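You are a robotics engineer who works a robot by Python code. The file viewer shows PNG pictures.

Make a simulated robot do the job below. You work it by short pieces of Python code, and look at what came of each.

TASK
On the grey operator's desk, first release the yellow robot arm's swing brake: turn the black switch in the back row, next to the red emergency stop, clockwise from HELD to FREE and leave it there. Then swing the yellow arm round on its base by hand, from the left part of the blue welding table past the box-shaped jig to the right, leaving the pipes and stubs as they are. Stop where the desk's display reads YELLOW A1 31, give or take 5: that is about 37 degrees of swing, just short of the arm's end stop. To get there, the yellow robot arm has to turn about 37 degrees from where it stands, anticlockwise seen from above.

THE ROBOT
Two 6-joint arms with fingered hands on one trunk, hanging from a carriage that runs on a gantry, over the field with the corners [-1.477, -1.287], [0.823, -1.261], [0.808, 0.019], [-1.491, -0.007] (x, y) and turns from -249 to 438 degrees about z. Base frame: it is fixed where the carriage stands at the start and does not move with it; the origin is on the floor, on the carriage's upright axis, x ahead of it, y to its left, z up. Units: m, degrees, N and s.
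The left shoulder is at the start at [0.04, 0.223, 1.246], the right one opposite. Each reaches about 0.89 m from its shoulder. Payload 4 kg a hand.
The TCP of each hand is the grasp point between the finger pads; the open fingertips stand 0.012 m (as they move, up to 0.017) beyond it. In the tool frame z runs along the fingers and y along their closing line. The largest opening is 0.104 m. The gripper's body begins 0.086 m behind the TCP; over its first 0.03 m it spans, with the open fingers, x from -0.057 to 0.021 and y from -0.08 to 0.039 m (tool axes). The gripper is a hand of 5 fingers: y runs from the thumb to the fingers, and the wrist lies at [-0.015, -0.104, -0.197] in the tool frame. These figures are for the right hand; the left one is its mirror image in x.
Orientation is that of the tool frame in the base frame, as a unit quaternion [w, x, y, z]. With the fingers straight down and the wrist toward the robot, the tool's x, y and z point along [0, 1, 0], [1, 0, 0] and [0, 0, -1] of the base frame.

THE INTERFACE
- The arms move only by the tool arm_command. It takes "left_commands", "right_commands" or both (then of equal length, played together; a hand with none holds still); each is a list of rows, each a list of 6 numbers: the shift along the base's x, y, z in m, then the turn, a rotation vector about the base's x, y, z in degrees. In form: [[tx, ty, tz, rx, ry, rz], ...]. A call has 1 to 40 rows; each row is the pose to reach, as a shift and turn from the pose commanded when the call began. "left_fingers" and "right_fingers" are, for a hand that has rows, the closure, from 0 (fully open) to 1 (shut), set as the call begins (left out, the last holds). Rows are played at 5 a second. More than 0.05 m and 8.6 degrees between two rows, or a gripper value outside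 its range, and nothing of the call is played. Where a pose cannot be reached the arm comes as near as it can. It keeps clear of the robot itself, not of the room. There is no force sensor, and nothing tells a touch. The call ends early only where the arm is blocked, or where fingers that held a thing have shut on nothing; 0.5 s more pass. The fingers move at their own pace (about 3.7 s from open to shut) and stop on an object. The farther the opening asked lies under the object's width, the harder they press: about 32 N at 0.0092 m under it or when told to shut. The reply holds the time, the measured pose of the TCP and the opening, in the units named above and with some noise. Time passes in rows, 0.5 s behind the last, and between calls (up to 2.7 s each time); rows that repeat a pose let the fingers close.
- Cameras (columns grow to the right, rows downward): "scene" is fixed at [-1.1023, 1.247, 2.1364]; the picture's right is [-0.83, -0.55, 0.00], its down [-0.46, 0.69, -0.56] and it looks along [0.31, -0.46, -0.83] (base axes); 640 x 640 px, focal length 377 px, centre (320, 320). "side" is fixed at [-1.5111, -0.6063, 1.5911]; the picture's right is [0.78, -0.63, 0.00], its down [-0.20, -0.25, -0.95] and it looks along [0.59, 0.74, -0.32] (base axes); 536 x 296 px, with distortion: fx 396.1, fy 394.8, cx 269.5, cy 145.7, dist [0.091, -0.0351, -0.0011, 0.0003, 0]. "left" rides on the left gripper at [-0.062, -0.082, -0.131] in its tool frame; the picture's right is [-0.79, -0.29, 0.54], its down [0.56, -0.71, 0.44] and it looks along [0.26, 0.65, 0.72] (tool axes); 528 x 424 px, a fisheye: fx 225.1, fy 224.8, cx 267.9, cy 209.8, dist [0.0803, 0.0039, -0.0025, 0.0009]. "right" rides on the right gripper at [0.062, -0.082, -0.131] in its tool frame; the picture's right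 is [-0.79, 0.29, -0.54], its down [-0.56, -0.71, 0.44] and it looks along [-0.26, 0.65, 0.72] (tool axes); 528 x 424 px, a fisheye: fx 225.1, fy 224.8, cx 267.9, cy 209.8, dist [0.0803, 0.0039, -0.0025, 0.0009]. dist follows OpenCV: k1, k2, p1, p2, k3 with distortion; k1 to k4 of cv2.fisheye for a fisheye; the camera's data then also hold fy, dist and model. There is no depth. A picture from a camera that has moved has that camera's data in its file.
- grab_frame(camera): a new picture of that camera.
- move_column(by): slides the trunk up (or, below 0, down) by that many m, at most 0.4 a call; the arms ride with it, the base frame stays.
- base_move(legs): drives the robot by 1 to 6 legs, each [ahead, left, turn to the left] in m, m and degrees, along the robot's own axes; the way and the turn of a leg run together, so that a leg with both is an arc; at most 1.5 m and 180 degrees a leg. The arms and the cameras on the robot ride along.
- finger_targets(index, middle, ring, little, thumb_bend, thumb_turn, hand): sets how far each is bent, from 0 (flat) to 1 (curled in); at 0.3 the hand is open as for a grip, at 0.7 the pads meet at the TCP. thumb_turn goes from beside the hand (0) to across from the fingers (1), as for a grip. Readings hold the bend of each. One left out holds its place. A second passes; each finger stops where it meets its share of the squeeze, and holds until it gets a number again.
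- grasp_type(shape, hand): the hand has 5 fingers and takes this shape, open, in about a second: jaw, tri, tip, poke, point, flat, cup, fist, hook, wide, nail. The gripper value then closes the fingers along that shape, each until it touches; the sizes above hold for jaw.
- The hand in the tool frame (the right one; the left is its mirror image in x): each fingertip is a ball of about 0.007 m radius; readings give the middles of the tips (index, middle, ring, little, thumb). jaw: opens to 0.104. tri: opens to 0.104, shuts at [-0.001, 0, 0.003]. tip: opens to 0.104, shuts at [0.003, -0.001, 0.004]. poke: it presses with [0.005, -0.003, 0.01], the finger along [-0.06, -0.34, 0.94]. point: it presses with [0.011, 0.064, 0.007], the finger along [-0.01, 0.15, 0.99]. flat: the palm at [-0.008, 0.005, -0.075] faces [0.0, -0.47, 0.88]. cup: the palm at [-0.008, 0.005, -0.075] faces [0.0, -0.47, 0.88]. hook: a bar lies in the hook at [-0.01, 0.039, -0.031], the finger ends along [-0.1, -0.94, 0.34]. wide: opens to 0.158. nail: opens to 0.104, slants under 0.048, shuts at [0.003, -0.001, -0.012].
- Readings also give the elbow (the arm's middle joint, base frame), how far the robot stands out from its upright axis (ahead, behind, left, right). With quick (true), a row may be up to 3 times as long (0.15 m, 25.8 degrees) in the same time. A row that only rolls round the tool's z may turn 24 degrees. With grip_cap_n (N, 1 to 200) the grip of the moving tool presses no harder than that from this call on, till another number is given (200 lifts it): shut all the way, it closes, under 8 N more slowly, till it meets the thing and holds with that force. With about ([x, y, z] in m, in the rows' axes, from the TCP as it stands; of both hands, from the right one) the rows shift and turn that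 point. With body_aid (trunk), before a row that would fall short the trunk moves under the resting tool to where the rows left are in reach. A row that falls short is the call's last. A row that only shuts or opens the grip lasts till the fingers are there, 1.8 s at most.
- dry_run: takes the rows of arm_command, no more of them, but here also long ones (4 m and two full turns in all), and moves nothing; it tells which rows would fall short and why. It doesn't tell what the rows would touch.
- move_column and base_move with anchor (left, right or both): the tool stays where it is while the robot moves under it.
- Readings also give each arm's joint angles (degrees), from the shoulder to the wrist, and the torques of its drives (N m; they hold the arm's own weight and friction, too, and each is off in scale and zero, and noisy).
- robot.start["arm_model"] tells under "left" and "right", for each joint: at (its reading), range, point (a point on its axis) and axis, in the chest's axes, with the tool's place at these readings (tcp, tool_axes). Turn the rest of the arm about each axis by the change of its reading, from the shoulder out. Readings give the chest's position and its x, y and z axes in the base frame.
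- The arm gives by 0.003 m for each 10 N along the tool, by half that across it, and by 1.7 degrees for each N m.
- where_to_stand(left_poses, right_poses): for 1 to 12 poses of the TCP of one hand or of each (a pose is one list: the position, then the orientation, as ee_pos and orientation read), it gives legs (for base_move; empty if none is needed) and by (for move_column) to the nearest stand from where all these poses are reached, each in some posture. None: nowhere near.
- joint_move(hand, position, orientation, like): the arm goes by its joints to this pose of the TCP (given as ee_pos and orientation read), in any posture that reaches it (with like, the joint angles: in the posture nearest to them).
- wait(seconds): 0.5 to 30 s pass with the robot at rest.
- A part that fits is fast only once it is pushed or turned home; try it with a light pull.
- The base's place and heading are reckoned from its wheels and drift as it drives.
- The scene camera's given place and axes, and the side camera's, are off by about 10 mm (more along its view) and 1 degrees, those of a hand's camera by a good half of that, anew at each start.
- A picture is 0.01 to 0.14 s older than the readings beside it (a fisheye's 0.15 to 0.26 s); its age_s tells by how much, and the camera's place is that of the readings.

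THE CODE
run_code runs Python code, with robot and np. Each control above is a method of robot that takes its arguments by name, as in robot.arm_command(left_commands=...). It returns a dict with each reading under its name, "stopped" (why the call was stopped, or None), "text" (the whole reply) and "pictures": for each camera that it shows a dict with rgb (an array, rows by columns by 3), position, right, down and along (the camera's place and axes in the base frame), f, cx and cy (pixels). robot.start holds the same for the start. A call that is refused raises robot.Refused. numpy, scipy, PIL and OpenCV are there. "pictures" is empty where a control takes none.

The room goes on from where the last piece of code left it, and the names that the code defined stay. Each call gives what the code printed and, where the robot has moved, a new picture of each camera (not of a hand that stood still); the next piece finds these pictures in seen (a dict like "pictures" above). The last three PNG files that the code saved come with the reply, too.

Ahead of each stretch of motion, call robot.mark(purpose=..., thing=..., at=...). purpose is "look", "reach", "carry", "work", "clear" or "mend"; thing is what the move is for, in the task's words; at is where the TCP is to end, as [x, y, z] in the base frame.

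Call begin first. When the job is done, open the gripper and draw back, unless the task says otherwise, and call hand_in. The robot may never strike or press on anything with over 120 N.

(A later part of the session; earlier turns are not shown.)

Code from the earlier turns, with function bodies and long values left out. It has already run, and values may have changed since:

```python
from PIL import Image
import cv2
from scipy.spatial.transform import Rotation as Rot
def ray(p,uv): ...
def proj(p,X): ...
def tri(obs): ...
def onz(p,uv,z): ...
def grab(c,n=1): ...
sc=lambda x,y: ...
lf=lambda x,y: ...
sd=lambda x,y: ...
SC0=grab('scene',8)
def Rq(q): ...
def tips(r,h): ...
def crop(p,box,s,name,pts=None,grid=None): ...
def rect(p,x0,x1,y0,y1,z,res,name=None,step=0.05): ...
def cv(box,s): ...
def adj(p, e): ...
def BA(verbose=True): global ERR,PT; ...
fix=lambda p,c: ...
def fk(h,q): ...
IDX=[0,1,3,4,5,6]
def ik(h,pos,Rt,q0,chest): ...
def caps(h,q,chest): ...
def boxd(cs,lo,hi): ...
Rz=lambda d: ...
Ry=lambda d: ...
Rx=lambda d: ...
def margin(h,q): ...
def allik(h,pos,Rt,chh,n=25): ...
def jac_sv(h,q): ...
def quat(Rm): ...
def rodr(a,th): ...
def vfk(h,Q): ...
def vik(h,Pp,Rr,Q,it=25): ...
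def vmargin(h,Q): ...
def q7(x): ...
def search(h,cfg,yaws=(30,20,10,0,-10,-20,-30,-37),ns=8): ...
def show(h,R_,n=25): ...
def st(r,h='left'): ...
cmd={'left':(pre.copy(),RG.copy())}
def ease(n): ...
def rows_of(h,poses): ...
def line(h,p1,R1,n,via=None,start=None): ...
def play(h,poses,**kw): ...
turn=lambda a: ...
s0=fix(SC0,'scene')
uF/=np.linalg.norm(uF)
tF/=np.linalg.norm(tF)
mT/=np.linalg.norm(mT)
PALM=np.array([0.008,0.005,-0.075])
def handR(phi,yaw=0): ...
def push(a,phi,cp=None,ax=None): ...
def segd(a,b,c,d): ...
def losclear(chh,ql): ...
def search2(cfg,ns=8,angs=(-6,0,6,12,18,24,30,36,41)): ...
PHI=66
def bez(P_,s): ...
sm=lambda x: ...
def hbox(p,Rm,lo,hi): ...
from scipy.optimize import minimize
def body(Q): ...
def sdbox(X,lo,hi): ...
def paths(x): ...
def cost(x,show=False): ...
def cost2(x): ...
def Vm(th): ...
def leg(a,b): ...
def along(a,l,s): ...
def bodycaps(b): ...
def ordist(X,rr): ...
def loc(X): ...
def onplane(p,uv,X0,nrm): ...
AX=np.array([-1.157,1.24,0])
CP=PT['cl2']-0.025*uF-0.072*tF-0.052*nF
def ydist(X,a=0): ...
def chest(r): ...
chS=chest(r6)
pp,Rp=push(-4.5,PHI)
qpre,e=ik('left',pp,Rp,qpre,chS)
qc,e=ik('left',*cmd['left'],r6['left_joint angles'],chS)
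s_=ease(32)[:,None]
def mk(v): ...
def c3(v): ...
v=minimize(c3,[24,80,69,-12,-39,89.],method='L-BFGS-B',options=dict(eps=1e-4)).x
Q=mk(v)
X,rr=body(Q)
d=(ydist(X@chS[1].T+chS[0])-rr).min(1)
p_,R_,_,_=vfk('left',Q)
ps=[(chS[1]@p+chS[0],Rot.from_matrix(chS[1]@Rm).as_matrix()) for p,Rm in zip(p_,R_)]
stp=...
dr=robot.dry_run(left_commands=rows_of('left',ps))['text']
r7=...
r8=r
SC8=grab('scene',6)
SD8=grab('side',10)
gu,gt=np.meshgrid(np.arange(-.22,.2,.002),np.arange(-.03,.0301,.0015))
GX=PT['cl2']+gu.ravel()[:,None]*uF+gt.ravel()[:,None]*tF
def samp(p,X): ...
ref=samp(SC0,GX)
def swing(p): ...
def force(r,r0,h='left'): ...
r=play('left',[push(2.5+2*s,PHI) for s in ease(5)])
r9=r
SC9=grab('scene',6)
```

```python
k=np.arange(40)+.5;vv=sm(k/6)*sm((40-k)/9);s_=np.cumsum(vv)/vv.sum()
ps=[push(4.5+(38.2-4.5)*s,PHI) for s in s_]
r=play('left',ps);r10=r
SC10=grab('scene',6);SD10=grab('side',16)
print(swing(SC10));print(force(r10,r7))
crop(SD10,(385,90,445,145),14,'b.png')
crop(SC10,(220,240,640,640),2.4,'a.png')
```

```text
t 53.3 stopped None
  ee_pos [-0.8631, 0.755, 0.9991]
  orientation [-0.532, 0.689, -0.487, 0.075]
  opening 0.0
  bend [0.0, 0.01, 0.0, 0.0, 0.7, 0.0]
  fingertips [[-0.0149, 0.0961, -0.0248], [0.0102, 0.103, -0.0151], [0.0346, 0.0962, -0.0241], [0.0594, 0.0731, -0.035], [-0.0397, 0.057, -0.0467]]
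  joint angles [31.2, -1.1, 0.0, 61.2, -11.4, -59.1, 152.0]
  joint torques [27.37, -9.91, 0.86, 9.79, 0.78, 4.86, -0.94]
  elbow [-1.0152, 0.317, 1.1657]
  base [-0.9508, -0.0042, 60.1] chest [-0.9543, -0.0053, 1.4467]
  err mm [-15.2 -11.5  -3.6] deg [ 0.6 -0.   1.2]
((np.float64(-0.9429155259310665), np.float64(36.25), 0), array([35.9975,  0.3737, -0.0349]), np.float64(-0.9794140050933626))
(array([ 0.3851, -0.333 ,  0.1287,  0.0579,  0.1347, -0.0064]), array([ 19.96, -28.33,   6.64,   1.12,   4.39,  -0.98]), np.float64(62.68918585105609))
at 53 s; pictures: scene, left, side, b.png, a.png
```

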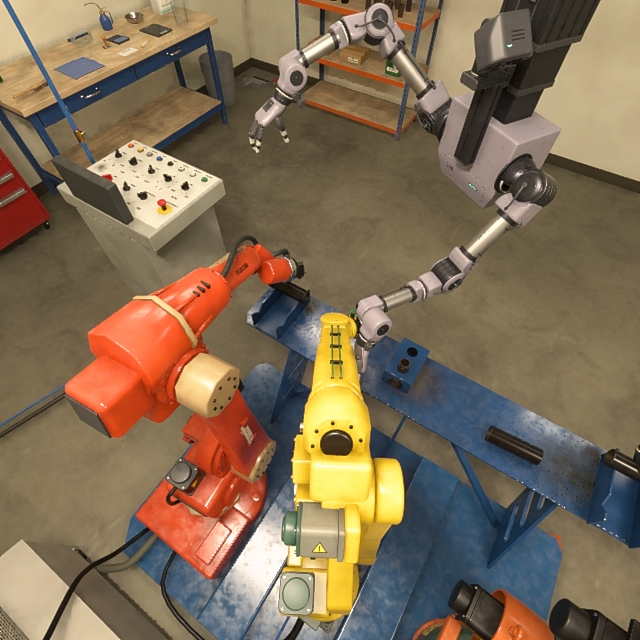

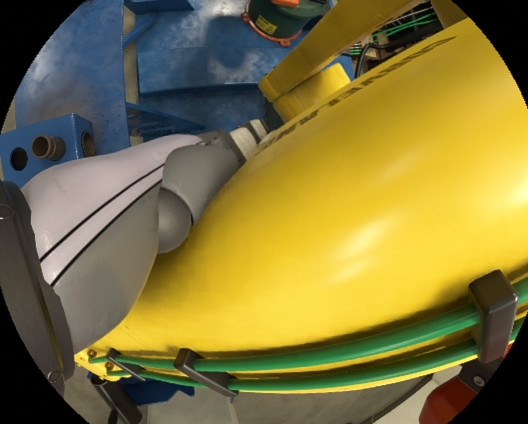

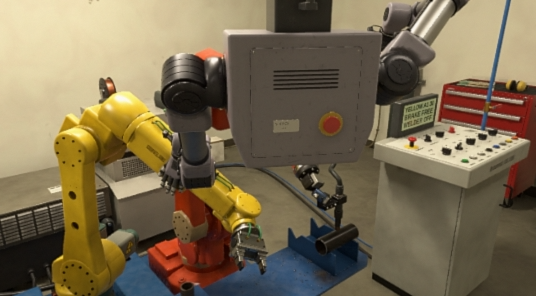

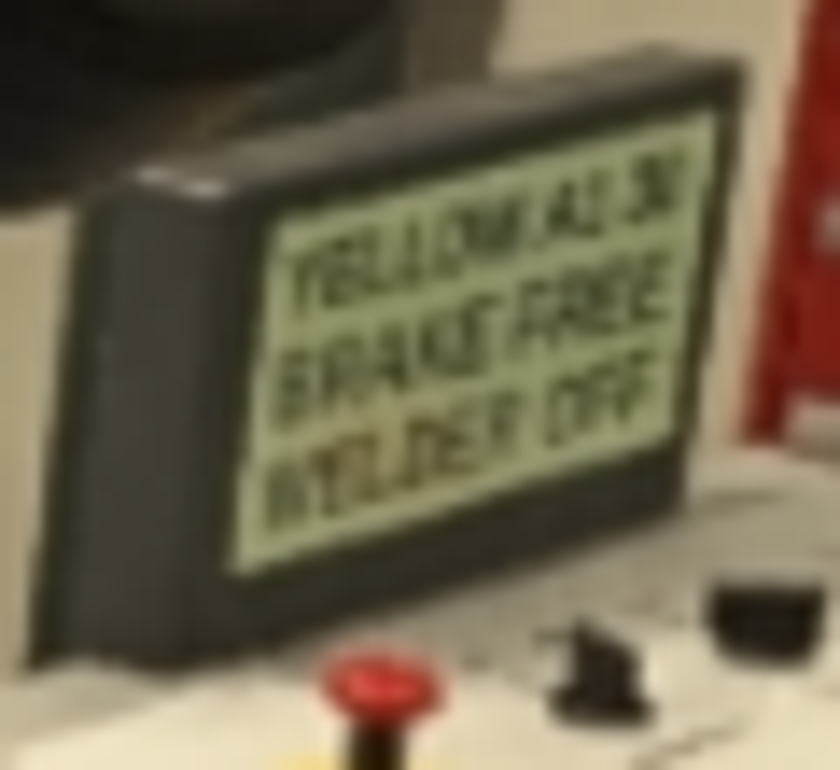

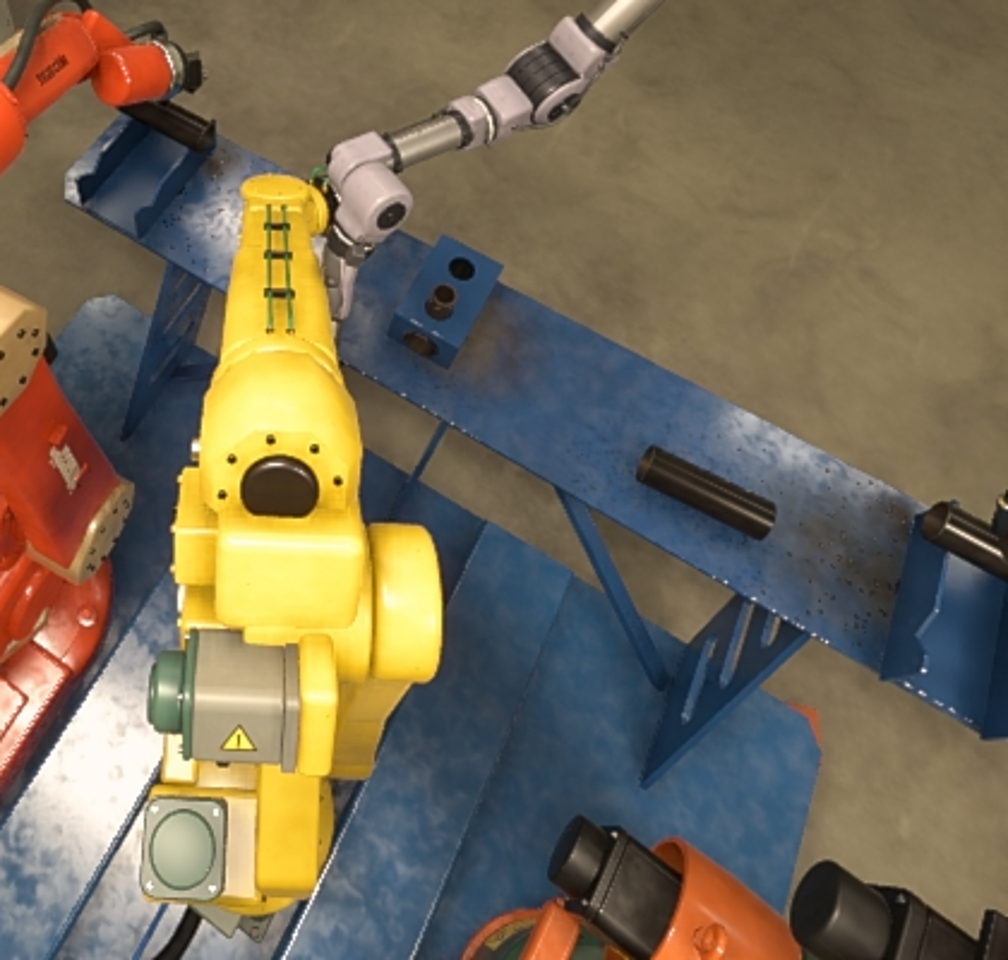

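```python
p0,R0=cmd['left'];t_=Rz(37)@tF
pe=p0-0.15*t_+np.array([0.02,-0.10,0.19]);Re=Rz(-12)@R0
ps=line('left',pe,Re,14,via=p0-0.13*t_+[0,0,0.01])
q=r10['left_joint angles'];ds=[]
for p,Rm in ps:
    q,e=ik('left',p,Rm,q,chS);X,rr=body(q[IDX][None]);ds.append(round(float((ydist(X@chS[1].T+chS[0],36.2)-rr).min()),3))
print(pe,q.round(),e,ds)
dr=robot.dry_run(left_commands=rows_of('left',ps))['text'];print(dr)
if 'every row is in reach' in dr and np.all(np.diff(ds)>=0):
    robot.mark(purpose='clear',thing='yellow robot arm',at=pe.tolist())
    r=play('left',ps);r11=r
    SC11=grab('scene',8);SD11=grab('side',16)
    print(swing(SC11))
    crop(SD11,(385,90,500,165),9,'b.png')
    def pair(a,b,box,s,name):
        ims=[Image.fromarray(p['rgb']).crop(box) for p in(a,b)];w,h=ims[0].size;I=Image.new('RGB',(2*w,h));I.paste(ims[0],(0,0));I.paste(ims[1],(w,0));I.resize((int(2*w*s),int(h*s)),Image.BICUBIC).save(name)
    pair(SC0,SC11,(90,135,230,245),5,'a.png');pair(SC0,SC11,(240,240,640,540),1.9,'c.png')
```

```text
[-0.9552  0.5872  1.1927] [  13.    8.    0.  131.    7. -110.  140.] 8.356478291536393e-16 [-0.031, -0.02, -0.005, 0.014, 0.034, 0.054, 0.073, 0.091, 0.107, 0.125, 0.139, 0.148, 0.155, 0.158]
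every row is in reach
left fingertips at the last pose, as now bent (base frame): [[-1.032, 0.603, 1.132], [-1.021, 0.588, 1.111], [-1.016, 0.561, 1.11], [-1.003, 0.531, 1.123], [-1.035, 0.607, 1.183]]
t 56.7 stopped None
  ee_pos [-0.9555, 0.5872, 1.1909]
  orientation [-0.516, 0.632, -0.562, 0.134]
  opening 0.0
  bend [0.0, 0.01, 0.0, 0.0, 0.7, 0.0]
  fingertips [[-0.0149, 0.0961, -0.0248], [0.0102, 0.103, -0.0151], [0.0346, 0.0962, -0.0241], [0.0597, 0.0751, -0.0356], [-0.0409, 0.0568, -0.0467]]
  joint angles [13.1, 7.3, 0.0, 130.7, 5.6, -109.6, 139.7]
  joint torques [10.66, 1.87, 0.88, 4.95, -0.61, 0.63, -0.04]
  elbow [-1.1123, 0.2572, 1.122]
  base [-0.9508, -0.0042, 60.1] chest [-0.9503, -0.004, 1.4469]
  err mm [-0.3  0.  -1.8] deg [0.2 0.2 0.3]
((np.float64(-0.9426146026762553), np.float64(36.25), 0), array([36.0049,  0.3758, -0.0409]), np.float64(-0.9799901898225065))
at 57 s; pictures: scene, right, left, side, b.png, a.png, c.png
```

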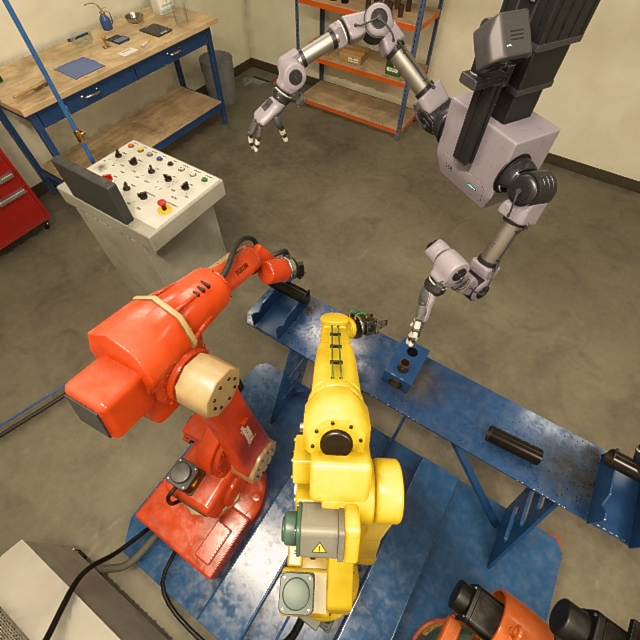

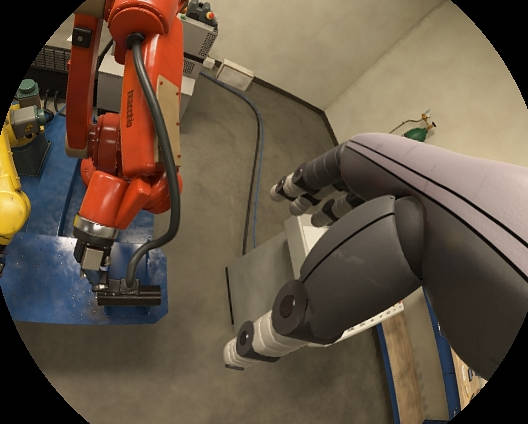

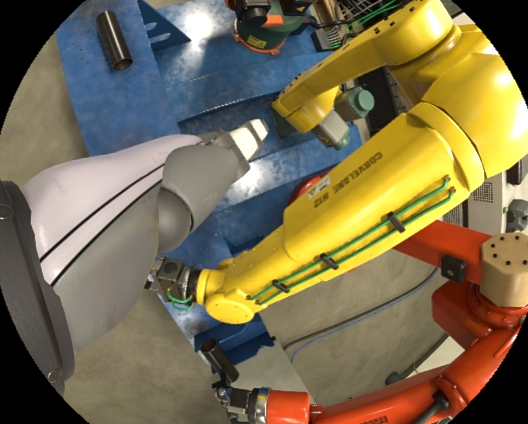

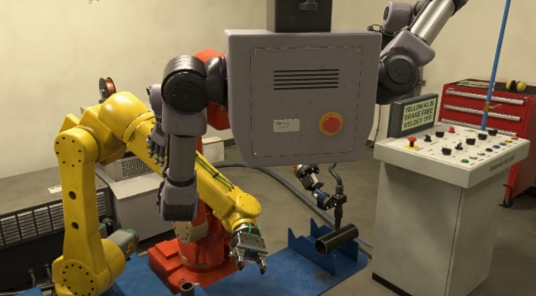

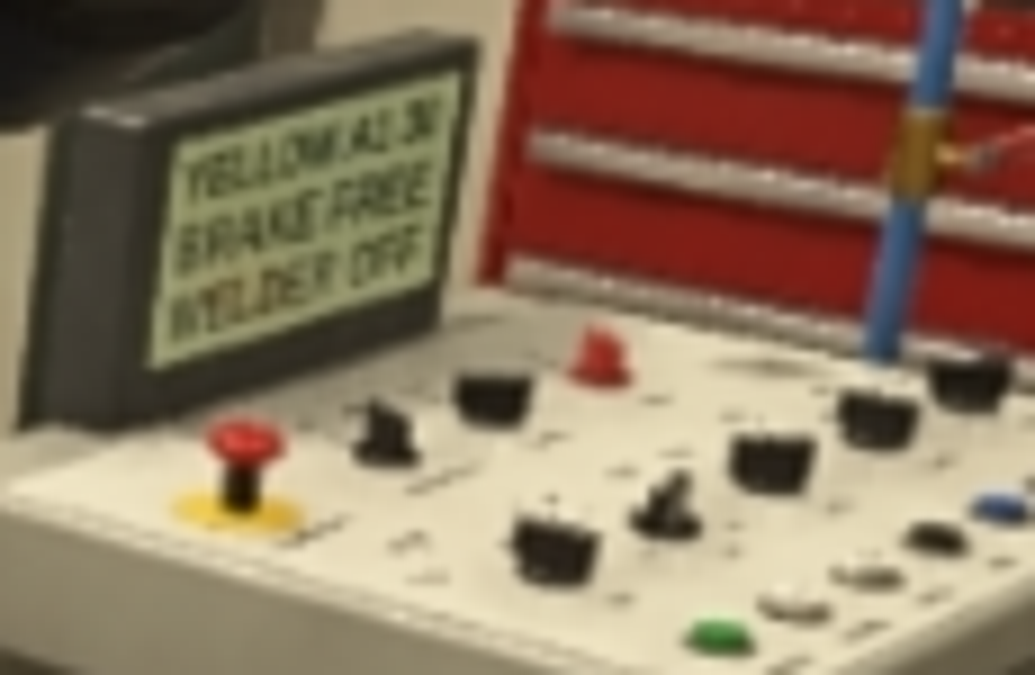

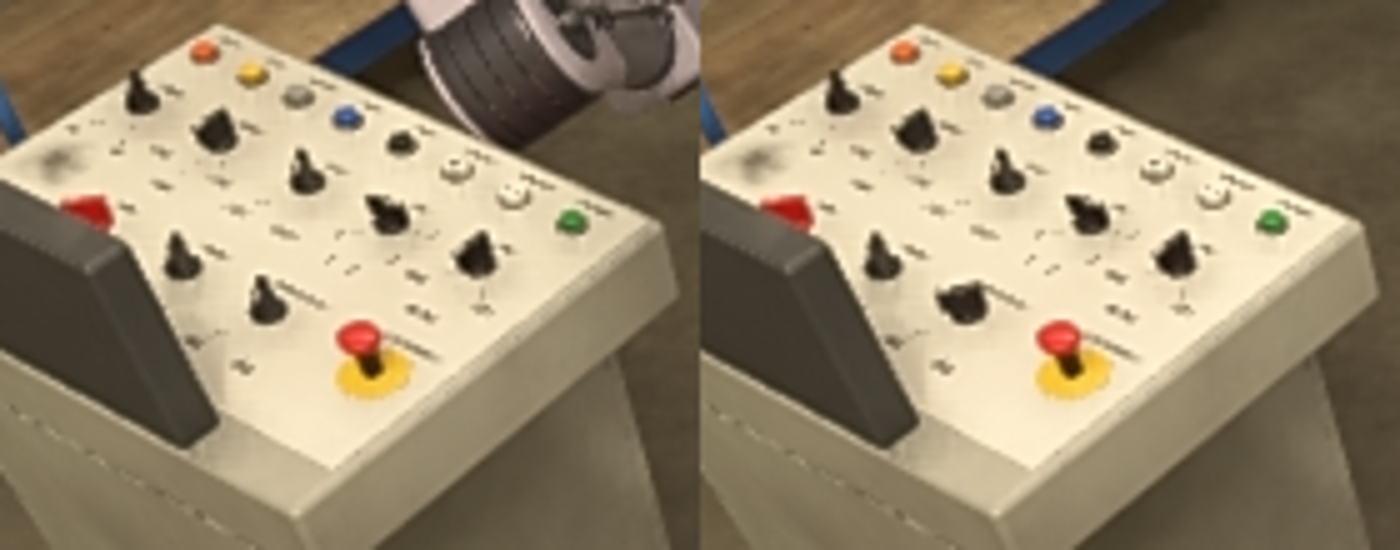

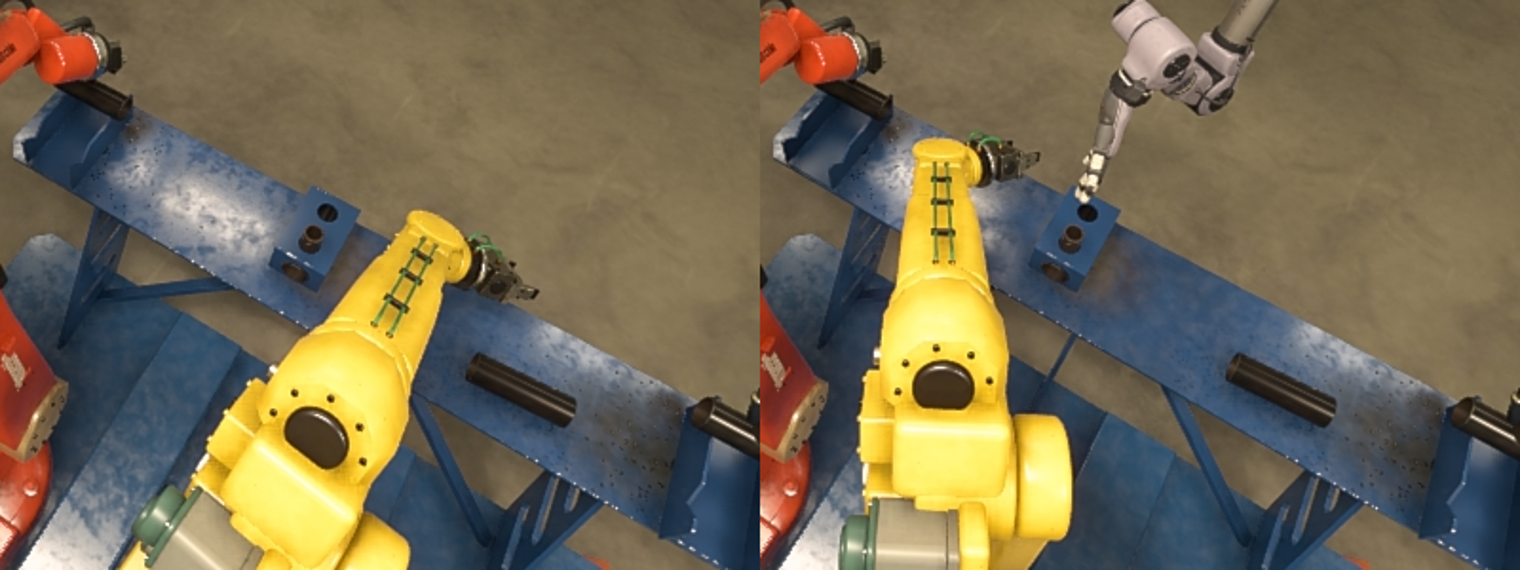

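Request:
hand_in()

```text
Handed in.
```

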